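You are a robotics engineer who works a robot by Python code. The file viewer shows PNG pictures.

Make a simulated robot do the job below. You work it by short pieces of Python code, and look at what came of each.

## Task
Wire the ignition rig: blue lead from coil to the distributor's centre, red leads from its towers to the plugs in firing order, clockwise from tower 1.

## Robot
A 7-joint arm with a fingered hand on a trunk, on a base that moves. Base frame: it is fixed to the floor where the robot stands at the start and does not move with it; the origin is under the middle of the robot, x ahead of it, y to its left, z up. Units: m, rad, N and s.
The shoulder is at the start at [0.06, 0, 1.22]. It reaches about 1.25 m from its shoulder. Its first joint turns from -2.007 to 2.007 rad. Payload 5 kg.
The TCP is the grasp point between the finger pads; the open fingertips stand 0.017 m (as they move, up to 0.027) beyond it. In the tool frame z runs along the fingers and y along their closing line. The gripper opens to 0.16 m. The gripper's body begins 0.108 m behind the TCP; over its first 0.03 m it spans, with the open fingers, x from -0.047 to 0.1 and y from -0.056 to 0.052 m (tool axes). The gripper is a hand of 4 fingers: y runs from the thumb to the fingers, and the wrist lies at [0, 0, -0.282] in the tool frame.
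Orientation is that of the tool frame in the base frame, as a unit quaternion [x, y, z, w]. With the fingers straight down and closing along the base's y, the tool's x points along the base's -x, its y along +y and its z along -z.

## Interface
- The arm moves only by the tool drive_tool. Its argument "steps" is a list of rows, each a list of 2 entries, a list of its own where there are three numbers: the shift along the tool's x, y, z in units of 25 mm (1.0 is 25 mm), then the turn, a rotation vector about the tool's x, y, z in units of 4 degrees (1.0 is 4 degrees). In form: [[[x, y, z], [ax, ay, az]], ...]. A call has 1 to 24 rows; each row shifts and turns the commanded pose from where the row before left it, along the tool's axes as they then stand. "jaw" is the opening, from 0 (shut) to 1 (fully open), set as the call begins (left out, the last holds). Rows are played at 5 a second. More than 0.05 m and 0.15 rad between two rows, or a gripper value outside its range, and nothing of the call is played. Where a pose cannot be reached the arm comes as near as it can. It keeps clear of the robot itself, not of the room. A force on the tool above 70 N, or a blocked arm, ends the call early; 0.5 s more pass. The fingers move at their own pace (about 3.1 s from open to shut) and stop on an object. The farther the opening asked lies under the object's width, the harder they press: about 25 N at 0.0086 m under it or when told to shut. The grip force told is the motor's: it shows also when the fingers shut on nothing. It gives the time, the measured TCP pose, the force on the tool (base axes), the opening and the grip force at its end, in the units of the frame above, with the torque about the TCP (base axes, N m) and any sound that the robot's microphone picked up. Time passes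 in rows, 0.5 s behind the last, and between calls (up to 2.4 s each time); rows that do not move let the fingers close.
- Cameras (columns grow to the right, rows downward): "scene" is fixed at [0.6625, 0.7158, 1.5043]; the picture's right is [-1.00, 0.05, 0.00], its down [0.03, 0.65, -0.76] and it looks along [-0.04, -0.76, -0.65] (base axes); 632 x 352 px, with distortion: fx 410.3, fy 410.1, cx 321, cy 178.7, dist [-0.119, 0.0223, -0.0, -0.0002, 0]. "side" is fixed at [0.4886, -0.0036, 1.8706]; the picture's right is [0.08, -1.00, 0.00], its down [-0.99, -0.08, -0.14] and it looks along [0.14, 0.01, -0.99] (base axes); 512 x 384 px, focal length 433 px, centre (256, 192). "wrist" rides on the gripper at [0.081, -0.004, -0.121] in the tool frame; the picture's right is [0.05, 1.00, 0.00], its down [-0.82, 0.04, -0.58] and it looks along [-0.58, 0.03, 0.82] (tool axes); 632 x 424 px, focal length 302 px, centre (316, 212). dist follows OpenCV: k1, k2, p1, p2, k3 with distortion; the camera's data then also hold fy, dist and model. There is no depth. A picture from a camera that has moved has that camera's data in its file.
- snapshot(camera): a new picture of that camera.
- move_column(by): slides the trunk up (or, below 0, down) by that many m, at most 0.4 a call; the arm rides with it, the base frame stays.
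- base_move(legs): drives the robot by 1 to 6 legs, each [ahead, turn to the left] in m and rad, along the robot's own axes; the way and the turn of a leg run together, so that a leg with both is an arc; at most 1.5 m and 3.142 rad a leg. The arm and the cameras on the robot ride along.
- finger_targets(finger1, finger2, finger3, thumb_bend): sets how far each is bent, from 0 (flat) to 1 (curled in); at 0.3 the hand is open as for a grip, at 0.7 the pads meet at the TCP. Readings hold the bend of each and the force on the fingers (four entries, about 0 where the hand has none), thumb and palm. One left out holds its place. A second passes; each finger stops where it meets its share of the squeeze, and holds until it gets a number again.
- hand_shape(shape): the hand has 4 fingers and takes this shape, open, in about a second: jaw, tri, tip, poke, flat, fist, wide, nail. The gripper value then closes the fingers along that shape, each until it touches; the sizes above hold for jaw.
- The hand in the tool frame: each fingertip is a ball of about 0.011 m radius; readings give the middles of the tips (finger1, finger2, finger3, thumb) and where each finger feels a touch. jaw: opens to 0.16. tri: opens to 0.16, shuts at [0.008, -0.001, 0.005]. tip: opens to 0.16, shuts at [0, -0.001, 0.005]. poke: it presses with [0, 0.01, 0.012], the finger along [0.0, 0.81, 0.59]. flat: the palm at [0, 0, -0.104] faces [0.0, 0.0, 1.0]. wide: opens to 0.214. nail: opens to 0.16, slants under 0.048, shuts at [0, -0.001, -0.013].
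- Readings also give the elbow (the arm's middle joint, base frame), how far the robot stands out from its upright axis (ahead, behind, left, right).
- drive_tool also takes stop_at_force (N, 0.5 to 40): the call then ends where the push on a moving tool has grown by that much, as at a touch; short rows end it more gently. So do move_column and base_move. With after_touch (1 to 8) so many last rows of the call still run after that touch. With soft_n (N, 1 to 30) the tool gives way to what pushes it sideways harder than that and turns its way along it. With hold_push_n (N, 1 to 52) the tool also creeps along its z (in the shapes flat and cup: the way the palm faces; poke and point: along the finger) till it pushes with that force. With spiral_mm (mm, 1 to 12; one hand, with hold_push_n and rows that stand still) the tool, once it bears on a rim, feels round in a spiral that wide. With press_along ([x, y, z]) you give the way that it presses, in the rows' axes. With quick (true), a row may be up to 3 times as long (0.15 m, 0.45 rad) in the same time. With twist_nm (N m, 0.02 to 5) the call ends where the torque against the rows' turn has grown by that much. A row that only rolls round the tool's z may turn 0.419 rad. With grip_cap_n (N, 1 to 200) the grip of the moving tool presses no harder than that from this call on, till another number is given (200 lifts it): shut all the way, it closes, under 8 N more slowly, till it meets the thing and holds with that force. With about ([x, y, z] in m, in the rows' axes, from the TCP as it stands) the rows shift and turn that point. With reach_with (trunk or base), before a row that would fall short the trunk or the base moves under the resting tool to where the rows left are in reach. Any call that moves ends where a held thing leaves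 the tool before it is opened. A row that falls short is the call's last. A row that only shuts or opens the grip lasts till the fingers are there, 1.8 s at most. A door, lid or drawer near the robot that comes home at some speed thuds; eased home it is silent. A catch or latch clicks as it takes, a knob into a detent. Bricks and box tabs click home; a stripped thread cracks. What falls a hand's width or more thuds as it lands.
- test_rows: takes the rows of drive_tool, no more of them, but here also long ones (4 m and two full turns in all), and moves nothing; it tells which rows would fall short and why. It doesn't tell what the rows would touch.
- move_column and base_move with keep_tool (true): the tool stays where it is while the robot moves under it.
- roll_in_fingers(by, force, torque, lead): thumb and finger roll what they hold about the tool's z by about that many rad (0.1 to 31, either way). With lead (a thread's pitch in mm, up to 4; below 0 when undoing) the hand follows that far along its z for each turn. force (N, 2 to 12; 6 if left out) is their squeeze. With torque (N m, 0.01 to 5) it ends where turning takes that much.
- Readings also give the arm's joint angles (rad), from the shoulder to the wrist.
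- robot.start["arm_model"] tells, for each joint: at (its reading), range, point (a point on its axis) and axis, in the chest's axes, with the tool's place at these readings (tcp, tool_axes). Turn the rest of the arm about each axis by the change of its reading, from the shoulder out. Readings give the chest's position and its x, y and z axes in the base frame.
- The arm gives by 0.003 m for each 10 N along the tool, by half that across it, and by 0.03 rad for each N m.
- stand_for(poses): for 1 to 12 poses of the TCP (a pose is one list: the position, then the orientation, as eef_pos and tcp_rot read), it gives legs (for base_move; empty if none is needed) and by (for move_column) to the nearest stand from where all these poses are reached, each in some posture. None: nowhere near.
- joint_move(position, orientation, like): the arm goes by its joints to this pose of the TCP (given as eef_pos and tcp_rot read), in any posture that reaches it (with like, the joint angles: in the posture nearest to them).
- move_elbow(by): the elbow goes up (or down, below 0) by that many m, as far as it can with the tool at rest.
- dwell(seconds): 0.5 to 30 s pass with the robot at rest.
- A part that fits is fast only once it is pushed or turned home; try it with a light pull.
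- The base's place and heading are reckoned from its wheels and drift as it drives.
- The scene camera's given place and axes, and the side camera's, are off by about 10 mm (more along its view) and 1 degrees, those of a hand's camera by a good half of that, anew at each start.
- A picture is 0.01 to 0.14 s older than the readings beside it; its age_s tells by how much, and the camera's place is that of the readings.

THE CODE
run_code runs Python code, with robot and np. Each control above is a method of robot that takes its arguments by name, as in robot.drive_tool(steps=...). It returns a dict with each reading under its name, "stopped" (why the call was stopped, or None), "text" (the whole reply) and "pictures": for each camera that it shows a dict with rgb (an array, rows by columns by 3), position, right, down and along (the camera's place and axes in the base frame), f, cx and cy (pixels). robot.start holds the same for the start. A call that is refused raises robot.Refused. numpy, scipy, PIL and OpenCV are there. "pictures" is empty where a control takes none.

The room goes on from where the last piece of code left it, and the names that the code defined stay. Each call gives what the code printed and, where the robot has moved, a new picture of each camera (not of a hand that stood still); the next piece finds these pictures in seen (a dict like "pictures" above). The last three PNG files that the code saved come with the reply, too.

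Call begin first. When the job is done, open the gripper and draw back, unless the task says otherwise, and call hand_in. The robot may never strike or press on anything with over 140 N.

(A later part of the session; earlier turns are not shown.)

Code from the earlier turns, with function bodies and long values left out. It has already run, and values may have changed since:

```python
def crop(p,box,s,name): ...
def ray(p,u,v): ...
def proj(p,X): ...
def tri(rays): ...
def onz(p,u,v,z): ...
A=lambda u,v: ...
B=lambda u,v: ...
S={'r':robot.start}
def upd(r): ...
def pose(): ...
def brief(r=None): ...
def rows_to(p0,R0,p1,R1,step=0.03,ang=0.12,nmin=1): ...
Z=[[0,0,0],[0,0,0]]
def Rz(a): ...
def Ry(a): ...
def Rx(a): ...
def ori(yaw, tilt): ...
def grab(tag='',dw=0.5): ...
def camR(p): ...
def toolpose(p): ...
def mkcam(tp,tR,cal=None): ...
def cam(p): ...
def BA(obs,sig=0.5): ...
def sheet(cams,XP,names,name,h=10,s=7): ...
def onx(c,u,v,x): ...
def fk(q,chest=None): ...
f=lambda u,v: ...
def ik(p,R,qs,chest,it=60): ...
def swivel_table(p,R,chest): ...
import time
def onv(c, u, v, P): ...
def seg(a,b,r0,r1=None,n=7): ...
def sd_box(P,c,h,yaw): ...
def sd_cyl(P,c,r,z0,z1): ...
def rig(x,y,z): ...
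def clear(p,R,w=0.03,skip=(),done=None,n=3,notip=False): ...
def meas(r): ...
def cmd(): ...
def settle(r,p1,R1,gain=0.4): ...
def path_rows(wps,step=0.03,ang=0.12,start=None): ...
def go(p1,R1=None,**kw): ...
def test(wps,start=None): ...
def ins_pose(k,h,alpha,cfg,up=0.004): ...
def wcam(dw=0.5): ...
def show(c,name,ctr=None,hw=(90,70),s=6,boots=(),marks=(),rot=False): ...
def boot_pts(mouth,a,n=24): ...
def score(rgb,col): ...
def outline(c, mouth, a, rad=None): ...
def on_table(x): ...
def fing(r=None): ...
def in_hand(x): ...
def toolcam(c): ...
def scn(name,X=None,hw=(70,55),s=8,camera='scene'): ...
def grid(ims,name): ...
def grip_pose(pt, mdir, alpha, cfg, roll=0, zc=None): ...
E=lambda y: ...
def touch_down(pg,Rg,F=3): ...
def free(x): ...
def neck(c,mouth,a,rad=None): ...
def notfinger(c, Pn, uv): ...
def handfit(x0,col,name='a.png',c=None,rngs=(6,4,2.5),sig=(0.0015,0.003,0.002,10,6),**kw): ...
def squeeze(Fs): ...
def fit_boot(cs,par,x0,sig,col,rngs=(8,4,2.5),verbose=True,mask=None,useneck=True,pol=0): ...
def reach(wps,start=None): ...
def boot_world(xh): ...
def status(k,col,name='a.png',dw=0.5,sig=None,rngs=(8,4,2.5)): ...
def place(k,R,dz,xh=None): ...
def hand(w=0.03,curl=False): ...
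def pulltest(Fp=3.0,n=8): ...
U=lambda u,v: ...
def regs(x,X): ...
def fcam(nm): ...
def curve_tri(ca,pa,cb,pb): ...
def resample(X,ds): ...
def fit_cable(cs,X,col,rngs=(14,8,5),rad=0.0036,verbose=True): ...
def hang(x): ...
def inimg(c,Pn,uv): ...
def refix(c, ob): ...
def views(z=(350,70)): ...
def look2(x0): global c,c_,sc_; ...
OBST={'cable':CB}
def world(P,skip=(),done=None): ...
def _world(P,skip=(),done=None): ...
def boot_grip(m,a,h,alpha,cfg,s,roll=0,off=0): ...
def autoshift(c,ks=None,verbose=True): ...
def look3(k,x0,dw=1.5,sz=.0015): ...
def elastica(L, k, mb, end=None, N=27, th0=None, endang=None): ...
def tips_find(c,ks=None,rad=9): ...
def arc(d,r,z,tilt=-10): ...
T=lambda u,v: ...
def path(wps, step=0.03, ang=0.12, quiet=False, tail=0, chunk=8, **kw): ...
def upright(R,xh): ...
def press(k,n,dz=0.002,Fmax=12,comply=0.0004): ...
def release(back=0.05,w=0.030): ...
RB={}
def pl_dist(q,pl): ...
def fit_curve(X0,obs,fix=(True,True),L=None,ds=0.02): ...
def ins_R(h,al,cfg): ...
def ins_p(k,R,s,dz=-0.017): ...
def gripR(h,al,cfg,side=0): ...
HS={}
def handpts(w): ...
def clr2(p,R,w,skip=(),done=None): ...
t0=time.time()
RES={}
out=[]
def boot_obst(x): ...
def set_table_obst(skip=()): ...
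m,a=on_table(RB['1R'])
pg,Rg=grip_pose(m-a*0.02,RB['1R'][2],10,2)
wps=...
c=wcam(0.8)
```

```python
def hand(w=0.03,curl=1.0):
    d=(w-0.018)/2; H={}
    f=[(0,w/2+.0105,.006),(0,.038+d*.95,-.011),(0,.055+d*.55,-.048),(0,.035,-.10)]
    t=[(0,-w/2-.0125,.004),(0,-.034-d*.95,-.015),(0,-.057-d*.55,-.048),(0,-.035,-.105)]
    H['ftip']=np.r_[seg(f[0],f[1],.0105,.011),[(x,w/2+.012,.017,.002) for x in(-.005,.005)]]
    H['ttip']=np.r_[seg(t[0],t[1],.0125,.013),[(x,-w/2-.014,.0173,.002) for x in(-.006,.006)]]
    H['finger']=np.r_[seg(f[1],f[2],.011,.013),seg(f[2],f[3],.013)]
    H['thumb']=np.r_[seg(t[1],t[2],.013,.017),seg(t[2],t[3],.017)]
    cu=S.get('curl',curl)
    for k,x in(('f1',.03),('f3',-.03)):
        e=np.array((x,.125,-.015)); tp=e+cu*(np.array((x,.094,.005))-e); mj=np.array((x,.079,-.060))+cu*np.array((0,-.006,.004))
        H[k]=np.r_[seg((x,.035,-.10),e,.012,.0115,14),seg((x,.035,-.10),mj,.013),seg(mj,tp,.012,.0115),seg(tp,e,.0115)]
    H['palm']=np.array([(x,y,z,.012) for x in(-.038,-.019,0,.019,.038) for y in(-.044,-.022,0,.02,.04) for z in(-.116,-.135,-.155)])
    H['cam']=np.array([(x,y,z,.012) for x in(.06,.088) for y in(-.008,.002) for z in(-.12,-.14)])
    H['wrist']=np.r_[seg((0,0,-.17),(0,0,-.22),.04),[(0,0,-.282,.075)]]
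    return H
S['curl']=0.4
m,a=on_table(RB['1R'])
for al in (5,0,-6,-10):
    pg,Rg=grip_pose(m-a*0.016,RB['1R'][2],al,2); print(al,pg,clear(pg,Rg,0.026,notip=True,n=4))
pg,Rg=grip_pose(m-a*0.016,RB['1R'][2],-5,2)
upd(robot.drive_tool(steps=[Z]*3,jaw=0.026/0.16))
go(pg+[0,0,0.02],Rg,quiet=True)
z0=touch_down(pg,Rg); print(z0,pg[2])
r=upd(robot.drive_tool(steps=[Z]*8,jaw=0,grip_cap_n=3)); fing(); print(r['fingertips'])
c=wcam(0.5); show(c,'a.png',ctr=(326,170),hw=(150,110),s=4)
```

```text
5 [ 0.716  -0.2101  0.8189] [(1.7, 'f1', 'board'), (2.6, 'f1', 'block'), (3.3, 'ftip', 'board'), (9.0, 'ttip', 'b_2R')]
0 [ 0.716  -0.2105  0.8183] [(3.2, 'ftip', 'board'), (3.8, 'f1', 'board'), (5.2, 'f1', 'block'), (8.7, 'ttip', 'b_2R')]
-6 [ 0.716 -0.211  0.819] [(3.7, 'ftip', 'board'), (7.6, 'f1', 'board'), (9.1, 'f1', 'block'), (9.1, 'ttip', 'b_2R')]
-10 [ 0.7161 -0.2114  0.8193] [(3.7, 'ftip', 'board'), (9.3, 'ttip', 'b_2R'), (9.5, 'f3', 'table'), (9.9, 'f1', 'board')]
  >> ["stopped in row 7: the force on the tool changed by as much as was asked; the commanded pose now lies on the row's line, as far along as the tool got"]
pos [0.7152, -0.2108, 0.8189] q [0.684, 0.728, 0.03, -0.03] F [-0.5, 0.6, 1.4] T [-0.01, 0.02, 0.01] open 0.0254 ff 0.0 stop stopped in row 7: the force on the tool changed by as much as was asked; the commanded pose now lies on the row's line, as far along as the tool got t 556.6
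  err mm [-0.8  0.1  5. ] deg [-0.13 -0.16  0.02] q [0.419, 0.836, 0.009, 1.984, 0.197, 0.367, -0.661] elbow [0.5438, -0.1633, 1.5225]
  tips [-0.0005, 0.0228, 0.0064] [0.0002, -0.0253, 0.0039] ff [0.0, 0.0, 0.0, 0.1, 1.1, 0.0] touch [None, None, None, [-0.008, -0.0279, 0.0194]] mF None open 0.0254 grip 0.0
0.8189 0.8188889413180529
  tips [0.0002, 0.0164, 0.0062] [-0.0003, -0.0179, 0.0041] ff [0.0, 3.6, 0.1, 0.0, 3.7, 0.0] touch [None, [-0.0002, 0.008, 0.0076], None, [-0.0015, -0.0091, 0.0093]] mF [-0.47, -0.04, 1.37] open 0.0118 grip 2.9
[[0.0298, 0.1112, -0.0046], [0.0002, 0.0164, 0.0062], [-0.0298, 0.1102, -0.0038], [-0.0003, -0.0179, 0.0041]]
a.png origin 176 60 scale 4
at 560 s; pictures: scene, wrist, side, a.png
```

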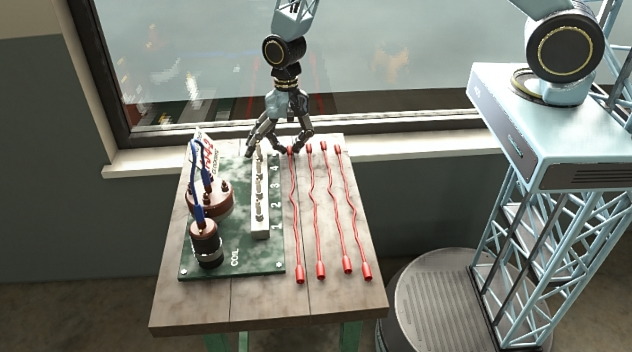

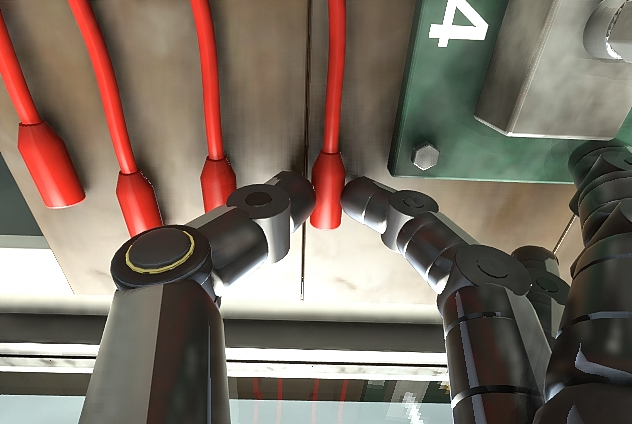

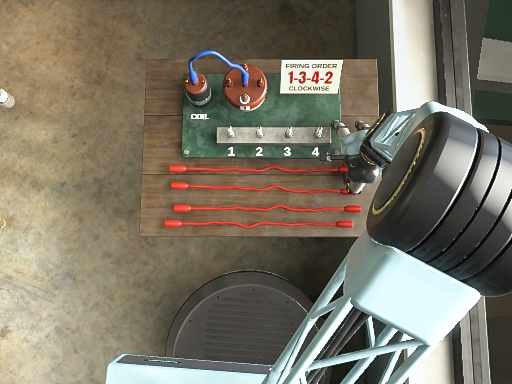

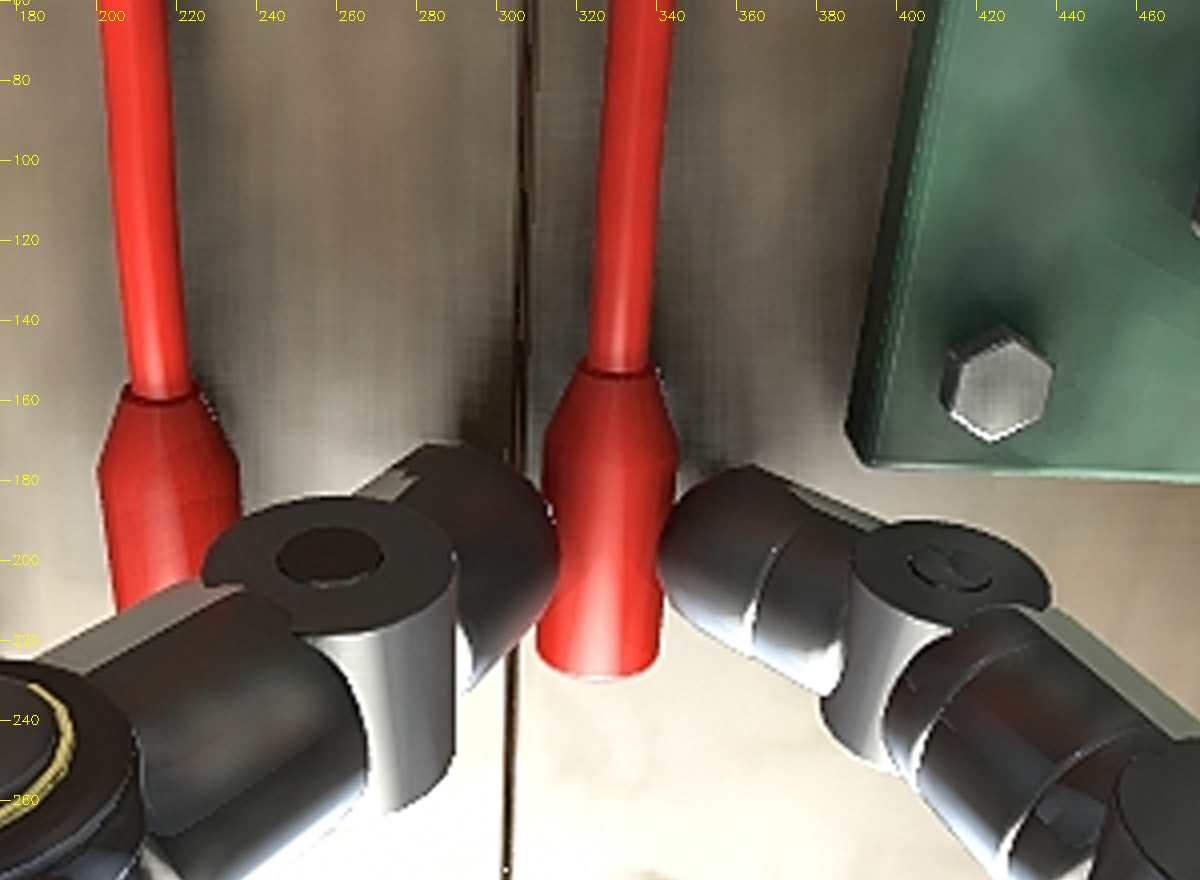

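```python
p,R=cmd(); p=p+[0,0,0.002]
go(p,R,step=0.001,quiet=True)
p1=p+np.array([0.006,-0.05,0.0])
r=go(p1,R,step=0.004,stop_at_force=4); fing()
r=go(p1,Rz(25)@R,step=0.004,ang=0.04,stop_at_force=4); fing()
c=wcam(0.5); show(c,'a.png',ctr=(326,130),hw=(150,130),s=4)
scn('b.png',hw=(60,50),s=8)
```

```text
pos [0.7221, -0.2613, 0.8211] q [0.684, 0.728, 0.03, -0.03] F [-0.1, 1.2, 0.2] T [0.0, -0.02, -0.04] open 0.0117 ff 2.8 stop None t 563.4
  err mm [ 0.1 -0.4  0.2] deg [-0.13 -0.16  0.02] q [0.487, 0.857, 0.005, 1.915, 0.173, 0.421, -0.705] elbow [0.5383, -0.1916, 1.518]
  tips [0.0002, 0.0164, 0.0062] [-0.0003, -0.0179, 0.0041] ff [0.1, 3.0, 0.0, 0.0, 2.8, 0.0] touch [None, [-0.0008, 0.008, 0.0088], None, [0.0003, -0.0081, 0.0086]] mF None open 0.0117 grip 2.8
pos [0.7222, -0.2604, 0.8216] q [0.513, 0.857, 0.022, -0.038] F [0.4, 0.9, 0.3] T [0.0, 0.02, 0.01] open 0.0113 ff 2.9 stop None t 566.0
  err mm [0.2 0.5 0.7] deg [-0.01  0.08 -0.35] q [0.524, 0.864, 0.068, 1.892, -0.007, 0.459, -0.965] elbow [0.5327, -0.1988, 1.5109]
  tips [0.0007, 0.0149, 0.0055] [-0.0003, -0.0179, 0.0041] ff [0.0, 2.3, 0.0, 0.0, 2.3, 0.0] touch [None, [0.0007, 0.0066, 0.008], None, [-0.002, -0.0091, 0.0107]] mF None open 0.0113 grip 2.9
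a.png origin 176 0 scale 4
at 567 s; pictures: scene, wrist, side, a.png, b.png
```

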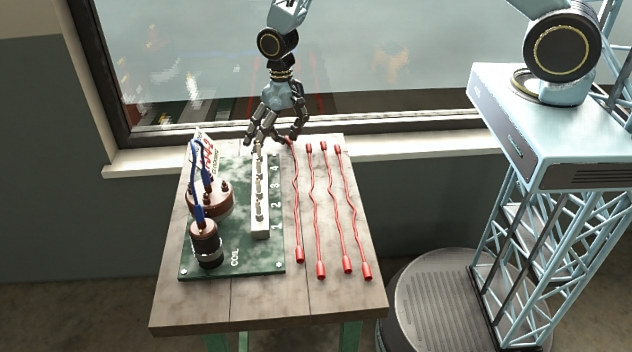

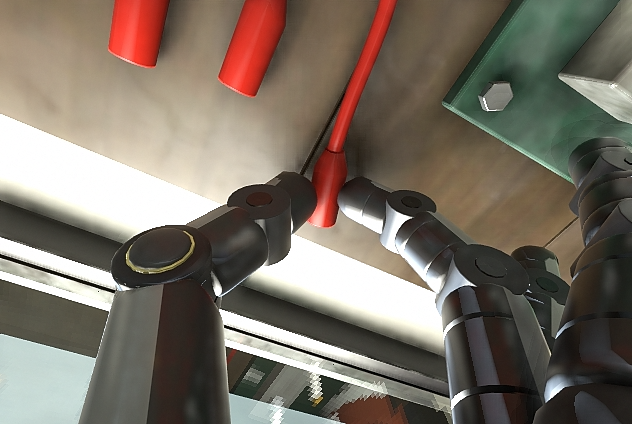

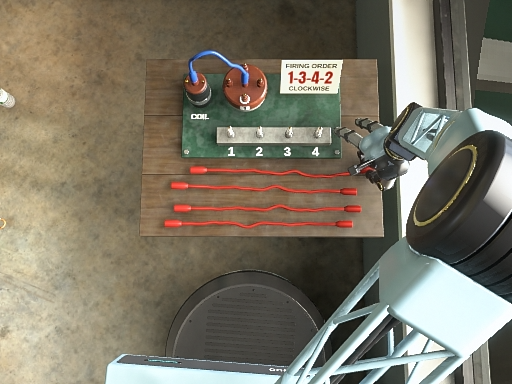

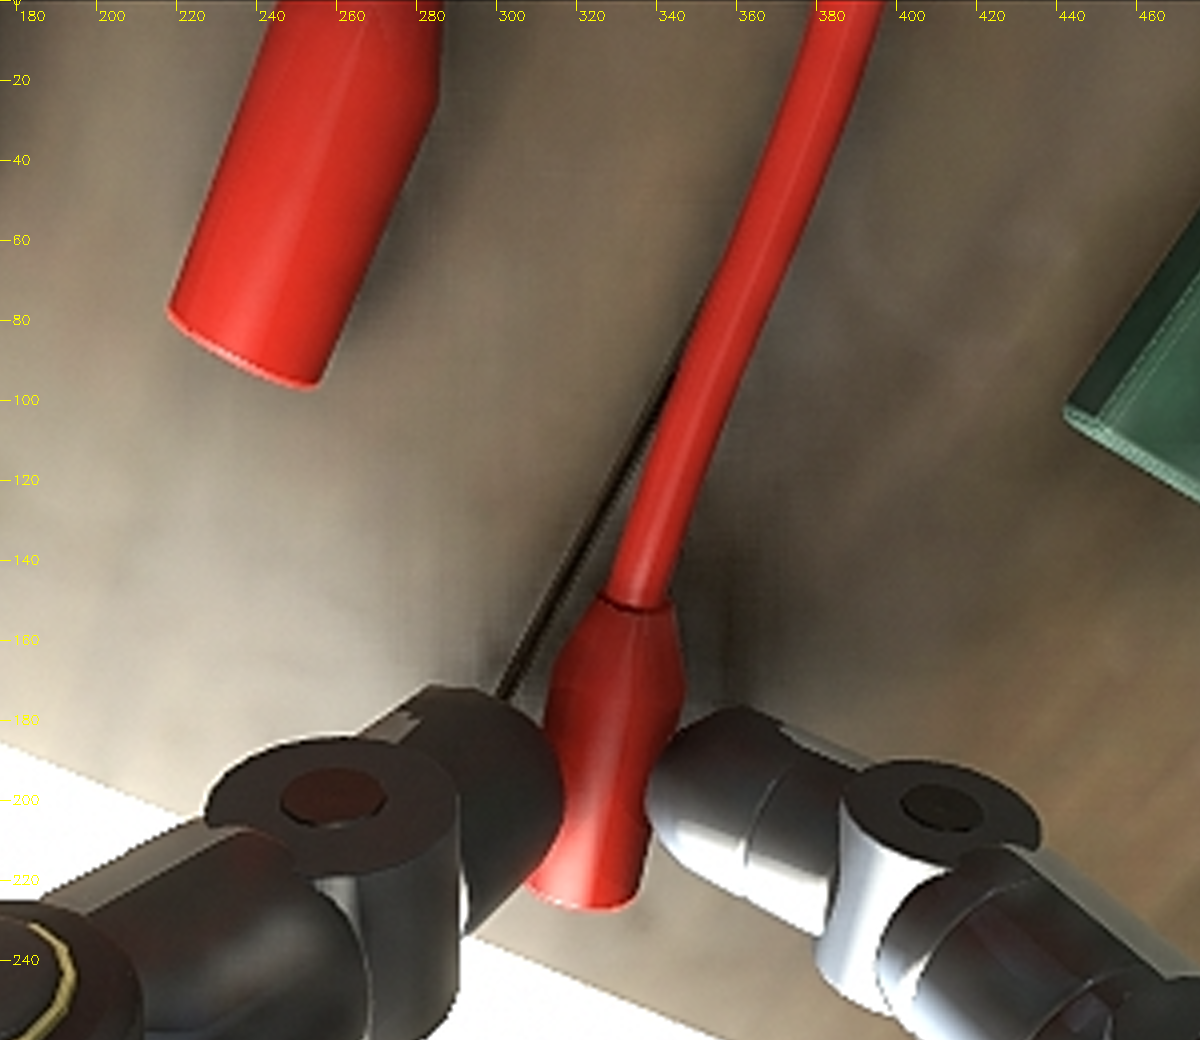

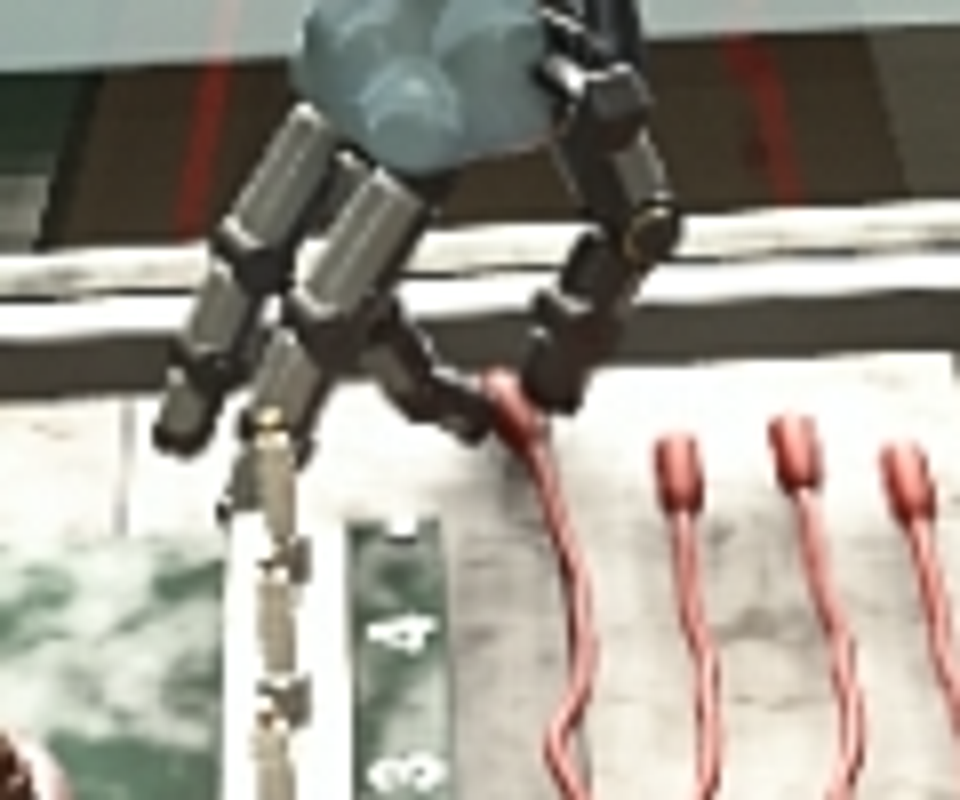

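```python
r=go(p1+[0,0,-0.0015],R,step=0.004,ang=0.04,stop_at_force=4); fing()
r=upd(robot.drive_tool(steps=[Z]*5,jaw=0.028/0.16,grip_cap_n=200))
c=wcam(0.5)
x=fit_boot(c,on_table,[0.723,-0.277,-86],[.005,.005,15],'r',rngs=(10,6,4,2.5),useneck=False,mask=inimg); RB['1R']=x
show(c,'a.png',ctr=(326,170),hw=(150,110),s=4,boots=[on_table(x)])
sc=fcam('scene'); sd=fcam('side')
print(curve_tri.__name__)
for z in (0.5,0.55,0.6,0.65,0.7,0.75):
    print(z,onz(sc,140,167,z)[:2].round(3),onz(sc,420,154,z)[:2].round(3),onz(sd,397,60,z)[:2].round(3),onz(sd,405,340,z)[:2].round(3))
show(sd,'b.png',ctr=(400,190),hw=(100,190),s=3); show(sc,'c.png',ctr=(280,150),hw=(200,50),s=3)
```

```text
>> ["stopped in row 10: the force on the tool changed by as much as was asked; the commanded pose now lies on the row's line, as far along as the tool got"]
pos [0.7213, -0.2611, 0.8223] q [0.636, 0.77, 0.026, -0.033] F [-0.2, -0.1, 2.3] T [0.0, 0.0, 0.0] open 0.0112 ff 2.9 stop stopped in row 10: the force on the tool changed by as much as was asked; the commanded pose now lies on the row's line, as far along as the tool got t 569.0
  err mm [-0.7 -0.2  2.9] deg [-0.2   0.09  7.35] q [0.499, 0.859, 0.026, 1.906, 0.11, 0.435, -0.775] elbow [0.5338, -0.1926, 1.515]
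  tips [0.0007, 0.0149, 0.0055] [-0.0003, -0.0179, 0.0041] ff [0.1, 3.1, 0.2, 0.0, 3.3, 0.0] touch [None, [-0.0005, 0.0072, 0.0074], None, [-0.0005, -0.0084, 0.0091]] mF None open 0.0112 grip 2.9
fit [  0.7249  -0.2777 -79.063 ] n [31] [0] med px 0.5
a.png origin 176 60 scale 4
curve_tri
0.5 [ 1.325 -0.549] [ 0.202 -0.594] [ 1.164 -0.429] [ 0.264 -0.469]
0.55 [ 1.292 -0.486] [ 0.226 -0.529] [ 1.139 -0.413] [ 0.272 -0.452]
0.6 [ 1.259 -0.422] [ 0.25  -0.463] [ 1.115 -0.397] [ 0.28  -0.435]
0.65 [ 1.227 -0.359] [ 0.273 -0.397] [ 1.09  -0.382] [ 0.288 -0.417]
0.7 [ 1.194 -0.296] [ 0.297 -0.332] [ 1.065 -0.366] [ 0.297 -0.4  ]
0.75 [ 1.162 -0.232] [ 0.321 -0.266] [ 1.041 -0.35 ] [ 0.305 -0.383]
b.png origin 300 0 scale 3
c.png origin 80 100 scale 3
at 572 s; pictures: scene, wrist, side, a.png, b.png, c.png
```

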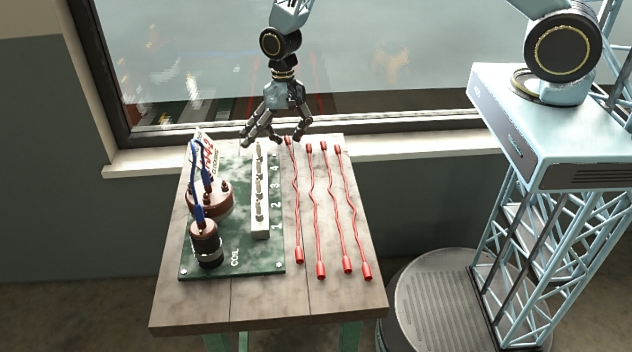

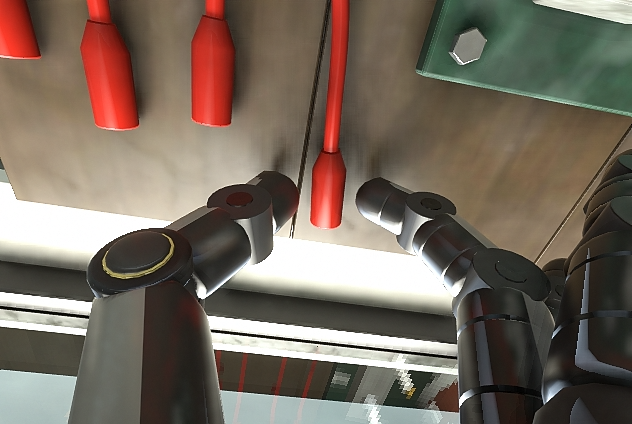

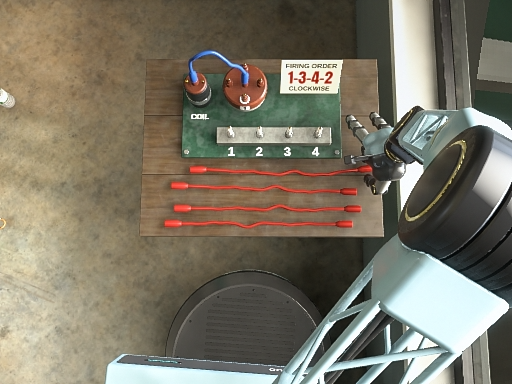

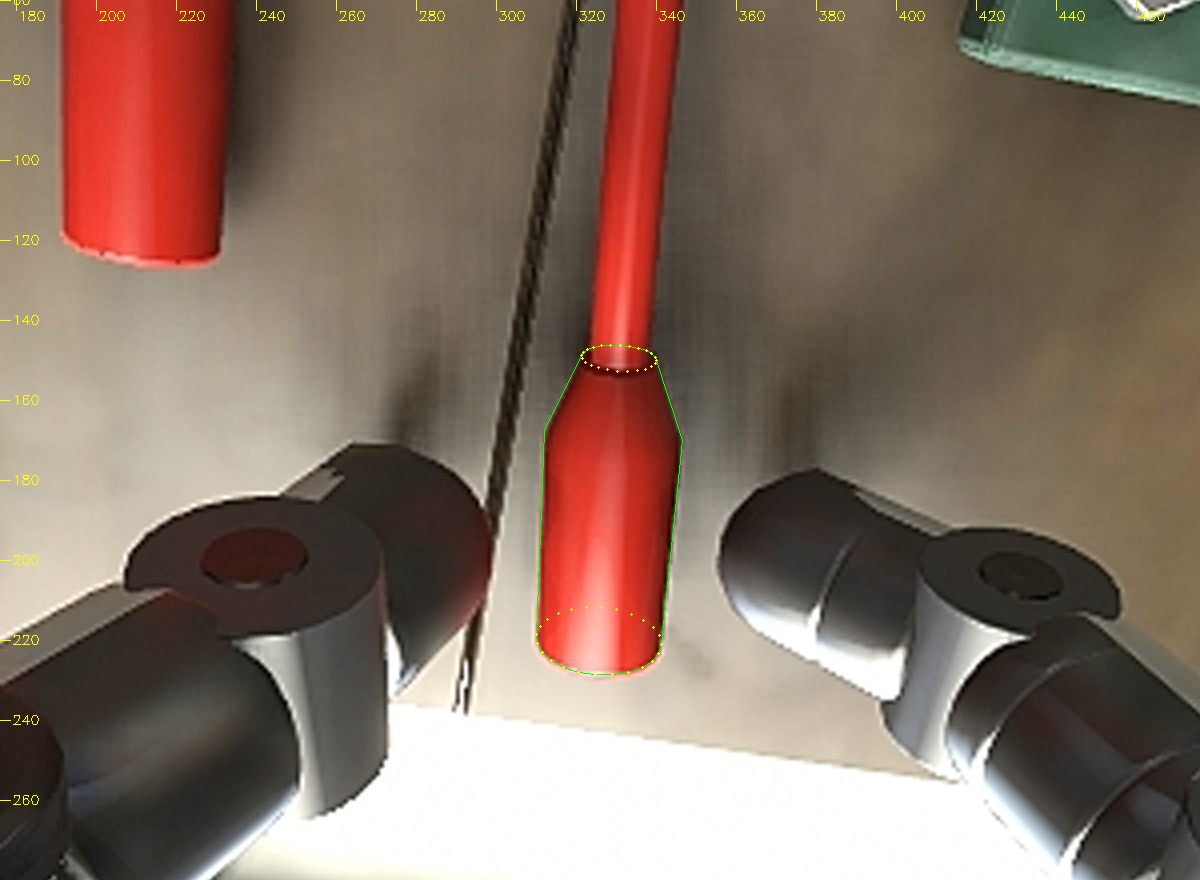

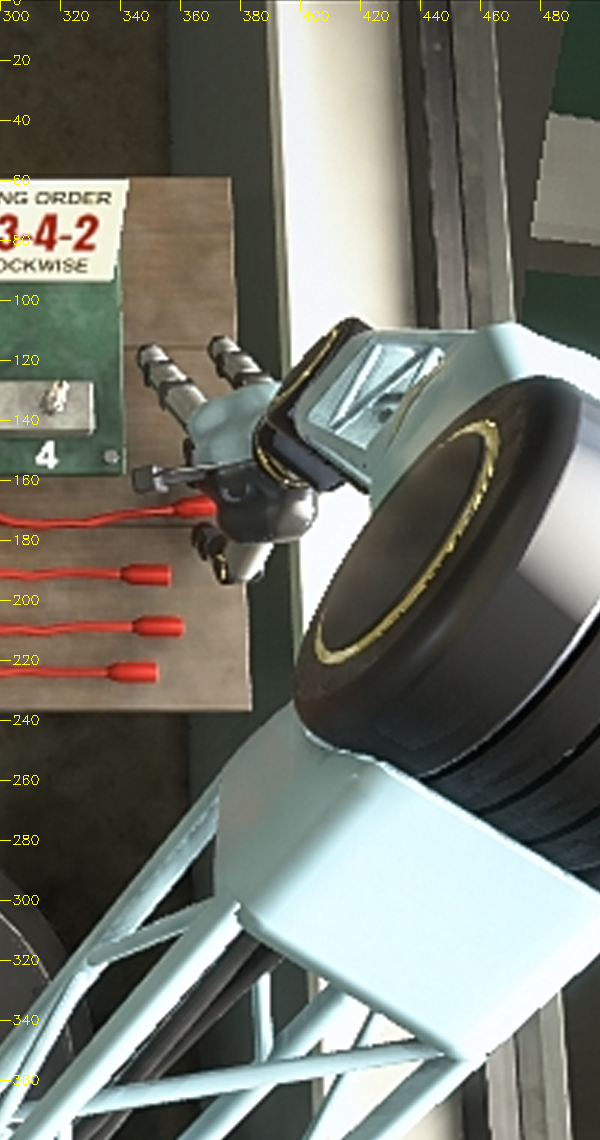

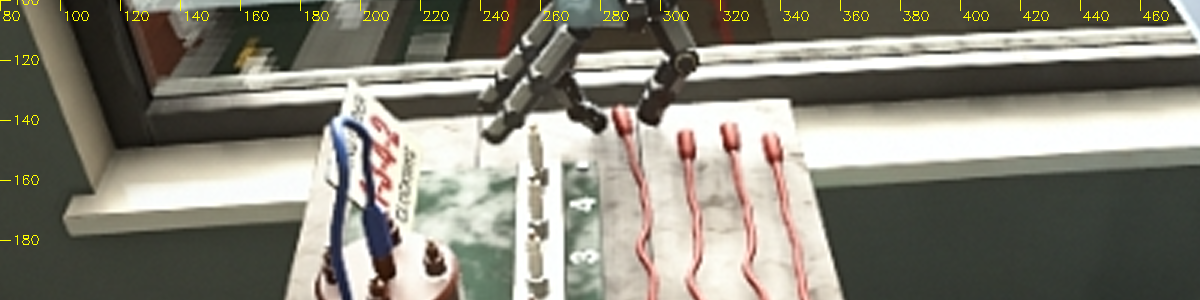

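```python
from matplotlib.path import Path as MPath
```

```text
Traceback (most recent call last):
  File "code100", line 1, in <module>
    from matplotlib.path import Path as MPath
ModuleNotFoundError: No module named 'matplotlib'
at 572 s; pictures: none, as the robot has not moved
```

```python
S['curl']=0.5
m,a=on_table(RB['1R']); pg,Rg=grip_pose(m-a*0.020,-82,0,2)
go(pg+[0,0,0.008],Rg,step=0.005,quiet=True)
z0=touch_down(pg,Rg)
r=upd(robot.drive_tool(steps=[Z]*8,jaw=0,grip_cap_n=3)); fing()
p,R=cmd(); p=p+[0,0,0.0015]
go(p,R,step=0.001,quiet=True)
p1=np.array([0.731,-0.345,p[2]])
r=go(p1,R,step=0.004,stop_at_force=4); fing()
c=wcam(0.3); show(c,'a.png',ctr=(326,130),hw=(150,130),s=4)
```

```text
>> ["stopped in row 7: the force on the tool changed by as much as was asked; the commanded pose now lies on the row's line, as far along as the tool got"]
pos [0.7232, -0.2572, 0.8192] q [0.655, 0.756, -0.002, 0.001] F [-0.3, 0.2, 3.7] T [-0.01, 0.07, 0.0] open 0.0267 ff 0.1 stop stopped in row 7: the force on the tool changed by as much as was asked; the commanded pose now lies on the row's line, as far along as the tool got t 575.0
  err mm [1.1 0.7 5.9] deg [-0.25  0.06  0.19] q [0.396, 0.848, -0.054, 1.946, 0.108, 0.351, -0.677] elbow [0.5492, -0.1573, 1.5198]
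  tips [-0.0007, 0.0248, 0.0066] [-0.0002, -0.0263, 0.0038] ff [0.0, 0.8, 0.0, 0.0, 1.9, 0.0] touch [None, [0.0023, 0.0225, 0.0189], None, [0.0023, -0.0303, 0.0189]] mF None open 0.0267 grip 0.1
  tips [-0.0004, 0.0161, 0.0057] [0.0005, -0.0208, 0.0039] ff [0.0, 2.9, 0.1, 0.0, 4.1, 0.1] touch [None, [-0.0005, 0.0086, 0.0094], None, [0.0006, -0.0135, 0.0116]] mF [-0.6, 0.05, 2.71] open 0.0123 grip 2.9
pos [0.7304, -0.3439, 0.8187] q [0.656, 0.755, 0.002, -0.003] F [0.2, -0.3, 0.3] T [-0.02, 0.02, 0.02] open 0.0123 ff 2.9 stop None t 582.2
  err mm [-0.6  1.1 -2. ] deg [0.4  0.11 0.03] q [0.534, 0.894, -0.035, 1.808, 0.077, 0.445, -0.768] elbow [0.5402, -0.2137, 1.5026]
  tips [-0.0002, 0.0156, 0.0071] [0.0005, -0.0208, 0.0039] ff [0.0, 2.6, 0.0, 0.0, 2.5, 0.1] touch [None, [0.0002, 0.0069, 0.0065], None, [-0.0006, -0.0087, 0.0075]] mF None open 0.0123 grip 2.9
Traceback (most recent call last):
  File "code101", line 10, in <module>
    c=wcam(0.3); show(c,'a.png',ctr=(326,130),hw=(150,130),s=4)
  File "code12", line 48, in wcam
    if dw: upd(robot.dwell(seconds=dw))
               ~~~~~~~~~~~^^^^^^^^^^^^
Refused: 0.3 is not a number from 0.5 to 30
at 582 s; pictures: scene, wrist, side
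```

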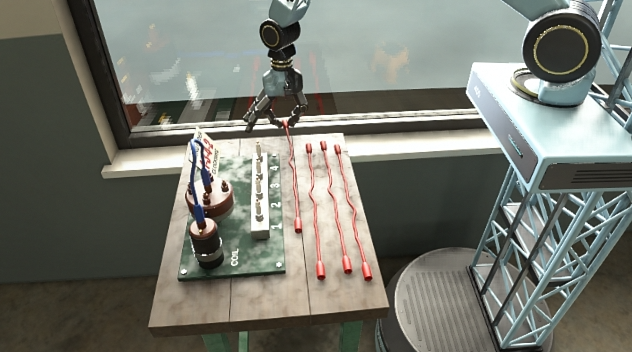

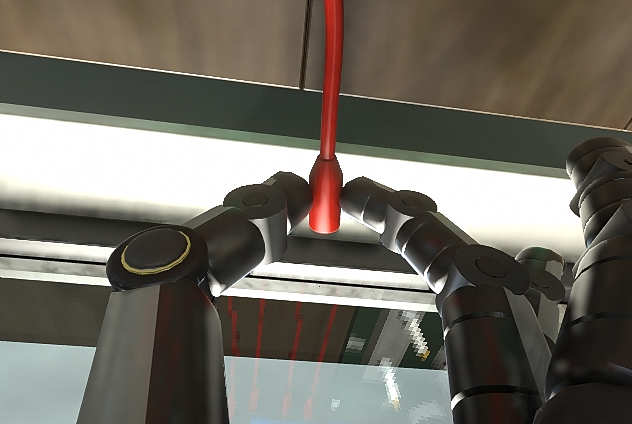

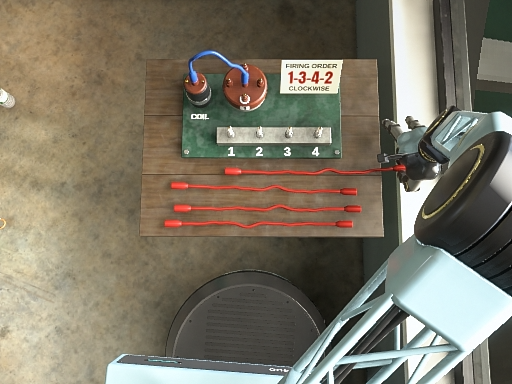

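```python
p,R=cmd()
r=go(p+[0.002,-0.018,0],R,step=0.004,quiet=True,stop_at_force=4)
p,R=cmd()
r=go(p+[0,0.001,-0.012],R,step=0.004,quiet=True,stop_at_force=4)
r=upd(robot.drive_tool(steps=[Z]*5,jaw=0.032/0.16,grip_cap_n=200)); print(r['text'].split('\n')[-1])
p,R=cmd(); r=go(p+[0,0,0.04],R,step=0.01)
c=wcam(1.5); show(c,'a.png',ctr=(326,130),hw=(150,130),s=4); cH=c
sd=fcam('side'); show(sd,'b.png',ctr=(380,170),hw=(50,40),s=10)
```

```text
chest axes: [[1.0, -0.0009, -0.0001], [0.0009, 1.0, 0.0001], [0.0001, -0.0001, 1.0]]
pos [0.7321, -0.3629, 0.8479] q [0.656, 0.755, 0.002, -0.002] F [-0.1, 0.4, 0.4] T [-0.03, -0.01, 0.0] open 0.0297 ff 0.0 stop None t 588.9
  err mm [-0.3 -1.2  0.5] deg [ 0.01 -0.06  0.01] q [0.555, 0.857, -0.035, 1.792, 0.066, 0.497, -0.778] elbow [0.523, -0.2164, 1.5179]
a.png origin 176 0 scale 4
b.png origin 330 130 scale 10
at 590 s; pictures: scene, wrist, side, a.png, b.png
```

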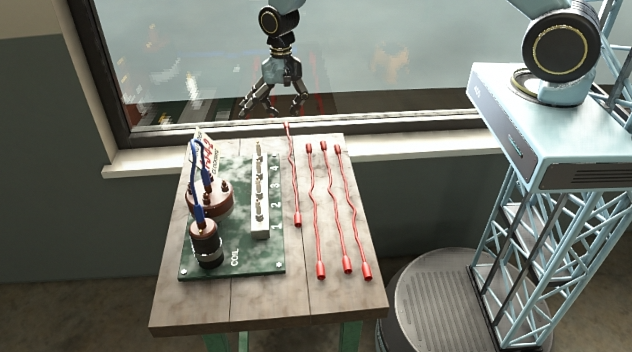

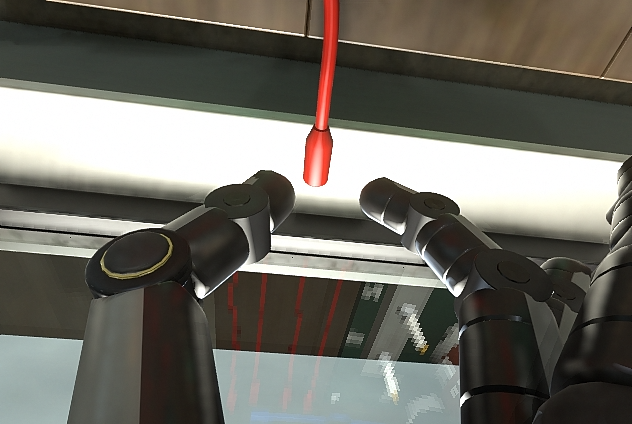

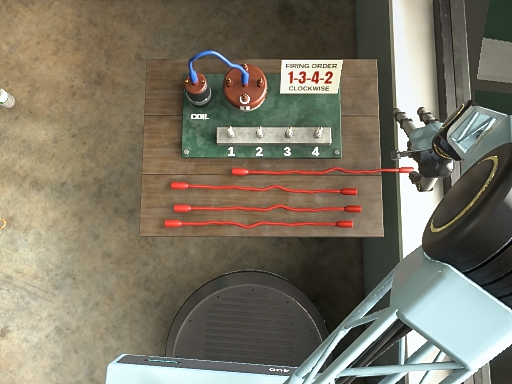

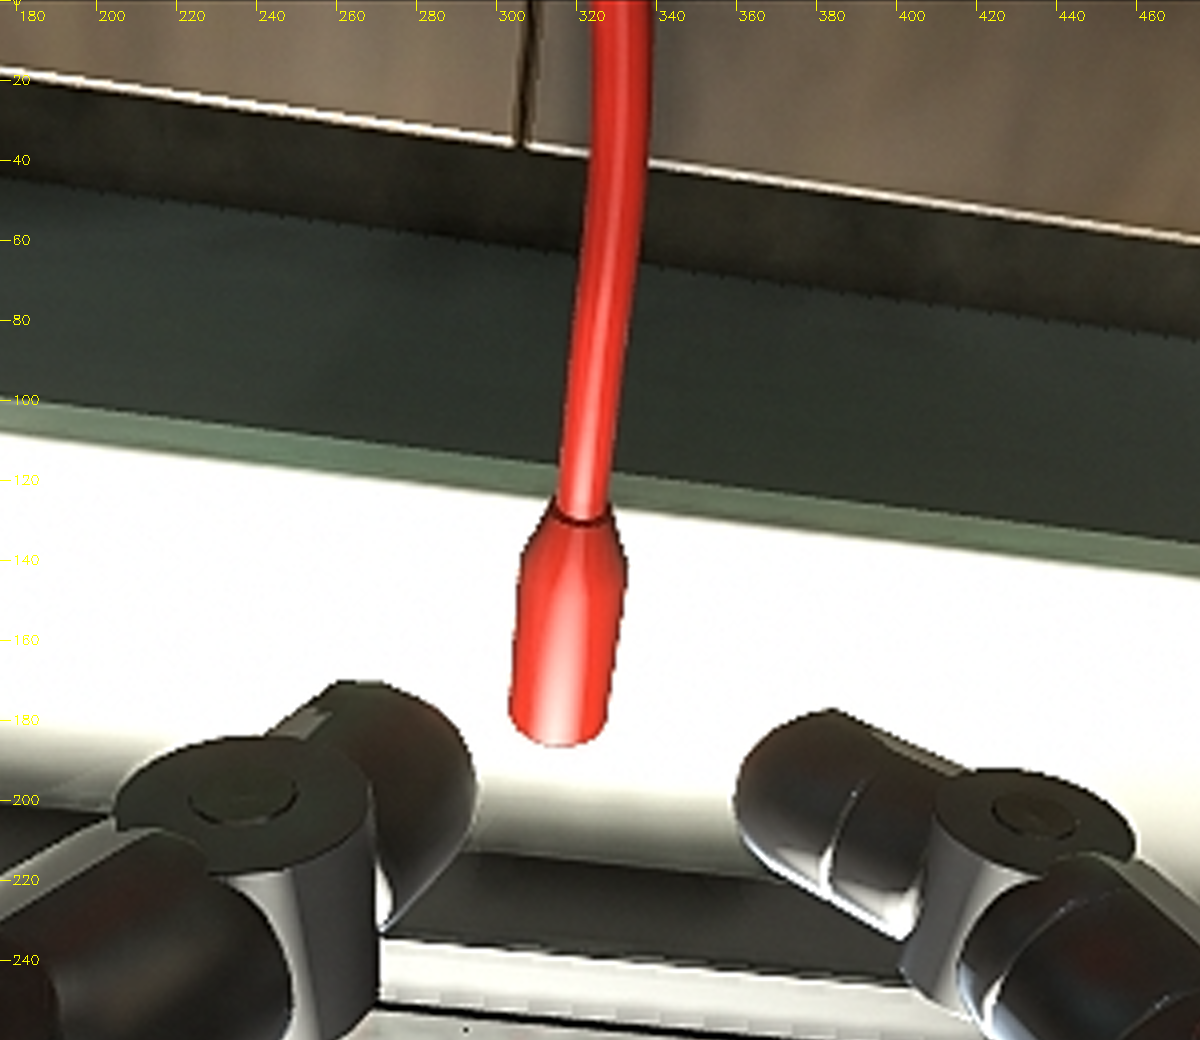

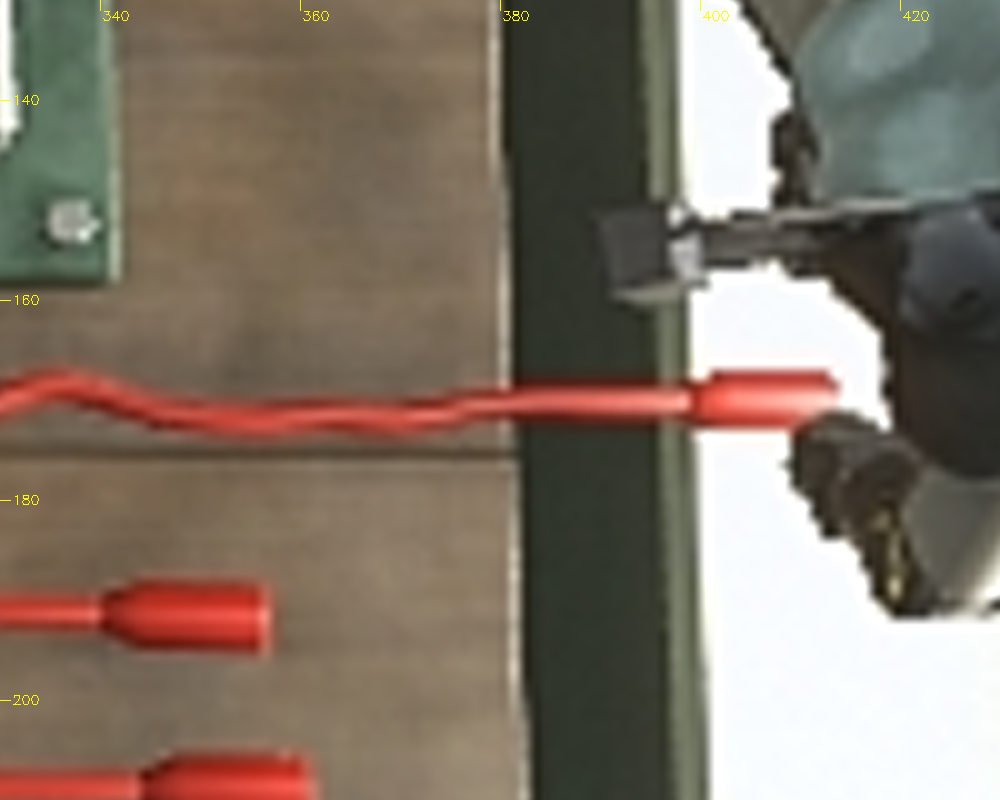

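```python
RB.pop('1R'); RB['1L']=np.array([0.699,0.076,93.])
set_table_obst(('2L',)); S['curl']=0.5
m,a=on_table(RB['2L'])
for cfg in (1,2):
    for al in (-6,0,6):
        pg,Rg=grip_pose(m-a*0.018,RB['2L'][2],al,cfg); print(cfg,al,clear(pg,Rg,0.026,notip=True,n=3))
pg,Rg=grip_pose(m-a*0.018,RB['2L'][2],0,1)
p,R=cmd()
wps=[(p+[0,0,0.05],R),(np.array([0.64,-0.2,0.93]),R),(np.array([0.62,0.1,0.93]),Rg),(pg+[0,0,0.08],Rg),(pg+[0,0,0.035],Rg)]
if reach(wps+[(pg,Rg),(pg+[-0.01,0.14,-0.02],Rg)]): r=path(wps)
c=wcam(0.8)
RB['2L']=fit_boot(c,on_table,RB['2L'],[.005,.005,10],'r',rngs=(10,6,4,2.5),useneck=False,mask=inimg)
show(c,'a.png',ctr=(326,150),hw=(150,110),s=4,boots=[on_table(RB[k]) for k in ('2L','3L','4L')])
```

```text
1 -6 [(5.6, 'f3', 'board'), (9.3, 'f1', 'table'), (9.8, 'ttip', 'b_3L')]
1 0 [(1.8, 'f3', 'board'), (9.4, 'ttip', 'b_3L'), (11.2, 'thumb', 'b_3L')]
1 6 [(-0.7, 'f3', 'board'), (9.3, 'f3', 'table'), (9.8, 'ttip', 'b_3L')]
2 -6 [(2.5, 'f3', 'b_4L'), (6.9, 'finger', 'b_3L'), (6.9, 'ftip', 'b_3L')]
2 0 [(4.0, 'f3', 'b_4L'), (6.2, 'finger', 'b_3L'), (6.2, 'ftip', 'b_3L')]
2 6 [(6.1, 'f3', 'b_4L'), (6.7, 'finger', 'b_3L'), (6.7, 'ftip', 'b_3L')]
pos [0.6465, 0.2003, 0.8516] q [0.695, 0.719, -0.001, 0.001] F [-0.2, -0.3, -0.2] T [0.0, -0.01, -0.01] open 0.0297 ff 0.1 stop None t 597.4
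  err mm [ 0.1 -1.  -1.7] deg [-0.16 -0.    0.29] q [-0.497, 0.712, -0.103, 2.194, 0.264, 0.25, 0.129] elbow [0.4956, 0.1704, 1.5691]
fit [ 0.6456  0.2187 91.8464] n [32] [0] med px 0.27
a.png origin 176 40 scale 4
at 598 s; pictures: scene, wrist, side, a.png
```

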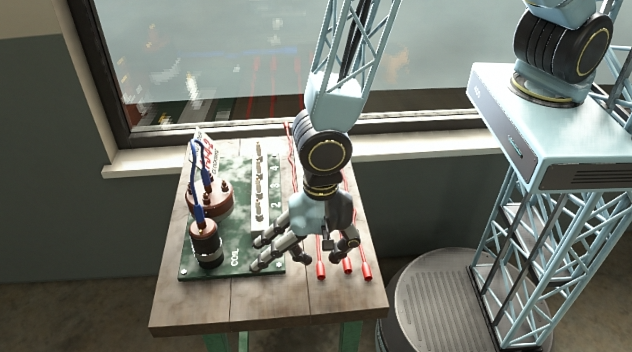

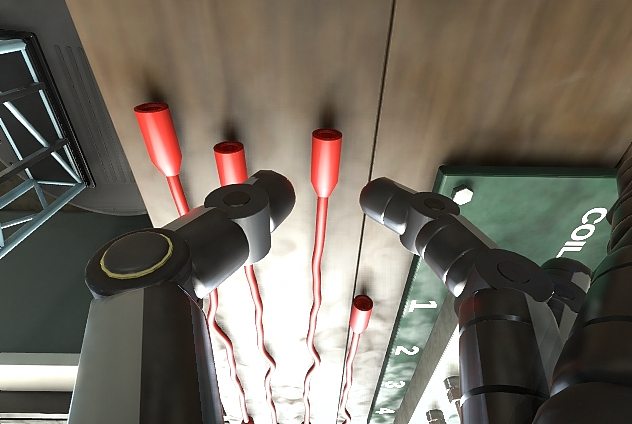

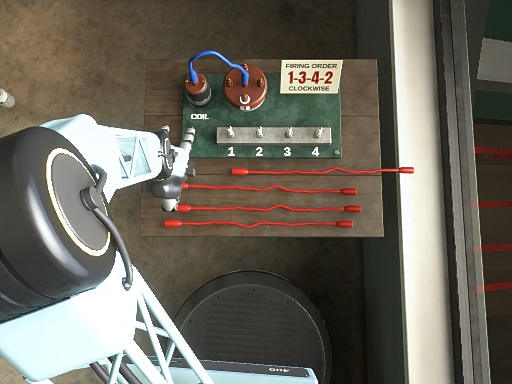

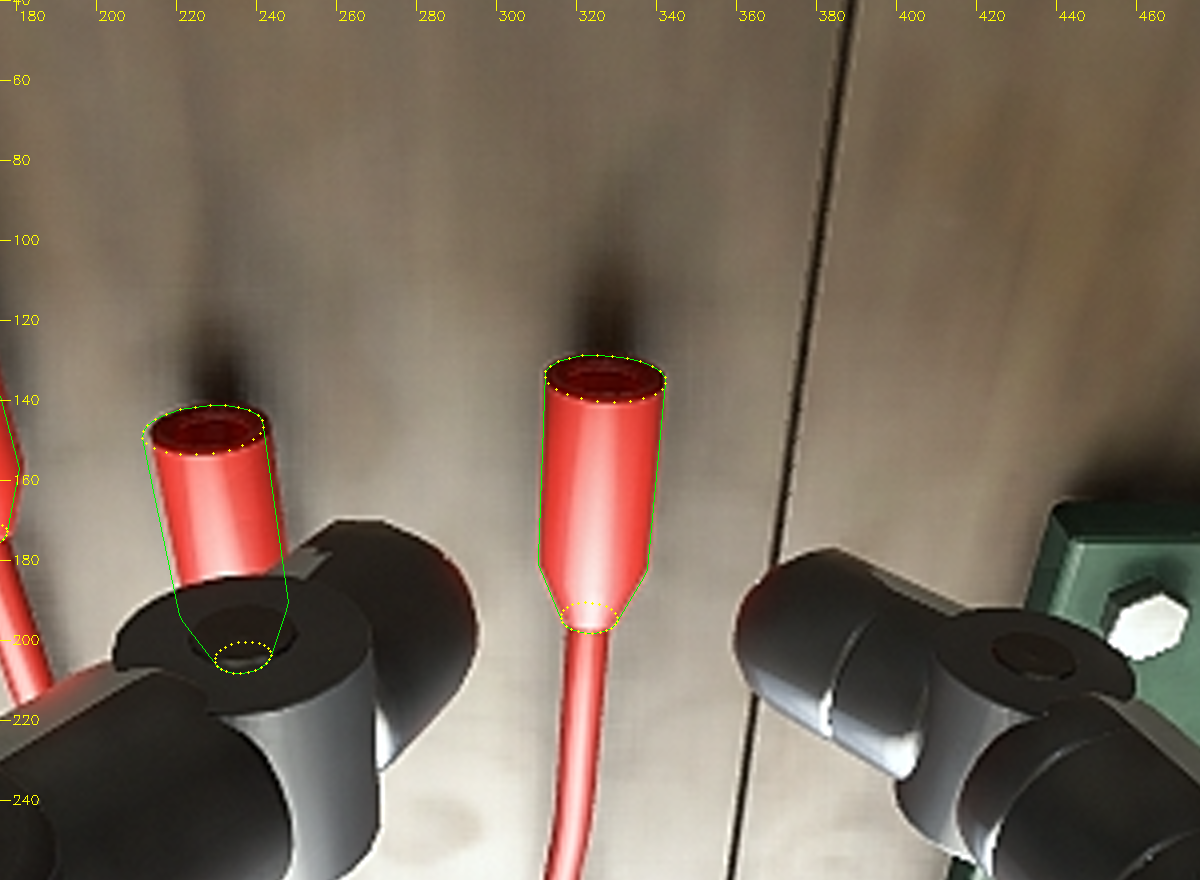

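```python
def light_pinch(x,s=0.019,al=0,cfg=2,yaw=None,w=0.026,roll=0):
    m,a=on_table(x); pg,Rg=grip_pose(m-a*s,x[2] if yaw is None else yaw,al,cfg,roll)
    upd(robot.drive_tool(steps=[Z]*3,jaw=w/0.16,grip_cap_n=200))
    go(pg+[0,0,0.02],Rg,quiet=True); go(pg+[0,0,0.004],Rg,step=0.005,quiet=True,stop_at_force=3)
    r=go(pg+[0,0,-0.004],Rg,step=0.001,stop_at_force=2,quiet=True)
    z0=cmd()[0][2]; S['cmd']=(np.r_[pg[:2],z0],Rg); print('touch dz mm',round((z0-pg[2])*1000,1),r['touch'] if 'touch' in r else None)
    r=upd(robot.drive_tool(steps=[Z]*8,jaw=0,grip_cap_n=3)); fing()
    p,R=cmd(); go(p+[0,0,0.0015],R,step=0.001,quiet=True)
light_pinch(RB['2L'],al=-7,cfg=1)
p,R=cmd()
r=go(np.array([0.637,0.296+0.066,p[2]]),R,step=0.004,stop_at_force=4); fing()
p,R=cmd(); r=go(p+[0,-0.001,-0.012],R,step=0.004,quiet=True,stop_at_force=4)
r=upd(robot.drive_tool(steps=[Z]*5,jaw=0.032/0.16,grip_cap_n=200))
p,R=cmd(); r=go(p+[0,0,0.04],R,step=0.01)
c=wcam(1.5); show(c,'a.png',ctr=(326,160),hw=(150,130),s=4); cH2=c
sc=fcam('scene'); show(sc,'b.png',ctr=(325,320),hw=(50,32),s=10)
```

```text
>> ["stopped in row 5: the force on the tool changed by as much as was asked; the commanded pose now lies on the row's line, as far along as the tool got"]
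touch dz mm 0.8 [None, None, None, [0.0072, -0.0287, 0.0191]]
  tips [0.0003, 0.0166, 0.0063] [0.0001, -0.0182, 0.0047] ff [0.1, 2.6, 0.0, 0.0, 4.2, 0.0] touch [None, [0.0008, 0.008, 0.0087], None, [0.0034, -0.0121, 0.0119]] mF [-0.59, -0.01, 1.44] open 0.0108 grip 2.7
pos [0.6386, 0.3605, 0.823] q [0.696, 0.715, -0.042, 0.045] F [0.3, -0.6, -0.5] T [0.01, -0.03, -0.03] open 0.0107 ff 3.2 stop None t 616.2
  err mm [ 1.6 -1.5  1.7] deg [-0.04 -0.03 -0.21] q [-0.942, 0.871, -0.283, 1.937, 0.278, 0.449, 0.464] elbow [0.4288, 0.3229, 1.5102]
  tips [0.0003, 0.0166, 0.0063] [0.0002, -0.0183, 0.0056] ff [0.1, 2.7, 0.0, 0.1, 2.9, 0.1] touch [None, [-0.0001, 0.0076, 0.0096], None, [0.0, -0.0082, 0.0085]] mF None open 0.0107 grip 3.2
pos [0.6377, 0.3589, 0.8509] q [0.696, 0.715, -0.042, 0.046] F [-0.2, 0.1, -0.2] T [0.01, -0.01, 0.01] open 0.0305 ff 0.0 stop None t 621.1
  err mm [-0.4 -1.4  0.7] deg [-0.03 -0.09 -0.14] q [-0.953, 0.82, -0.298, 1.953, 0.262, 0.483, 0.469] elbow [0.4194, 0.3111, 1.5282]
a.png origin 176 30 scale 4
b.png origin 275 288 scale 10
at 623 s; pictures: scene, wrist, side, a.png, b.png
```

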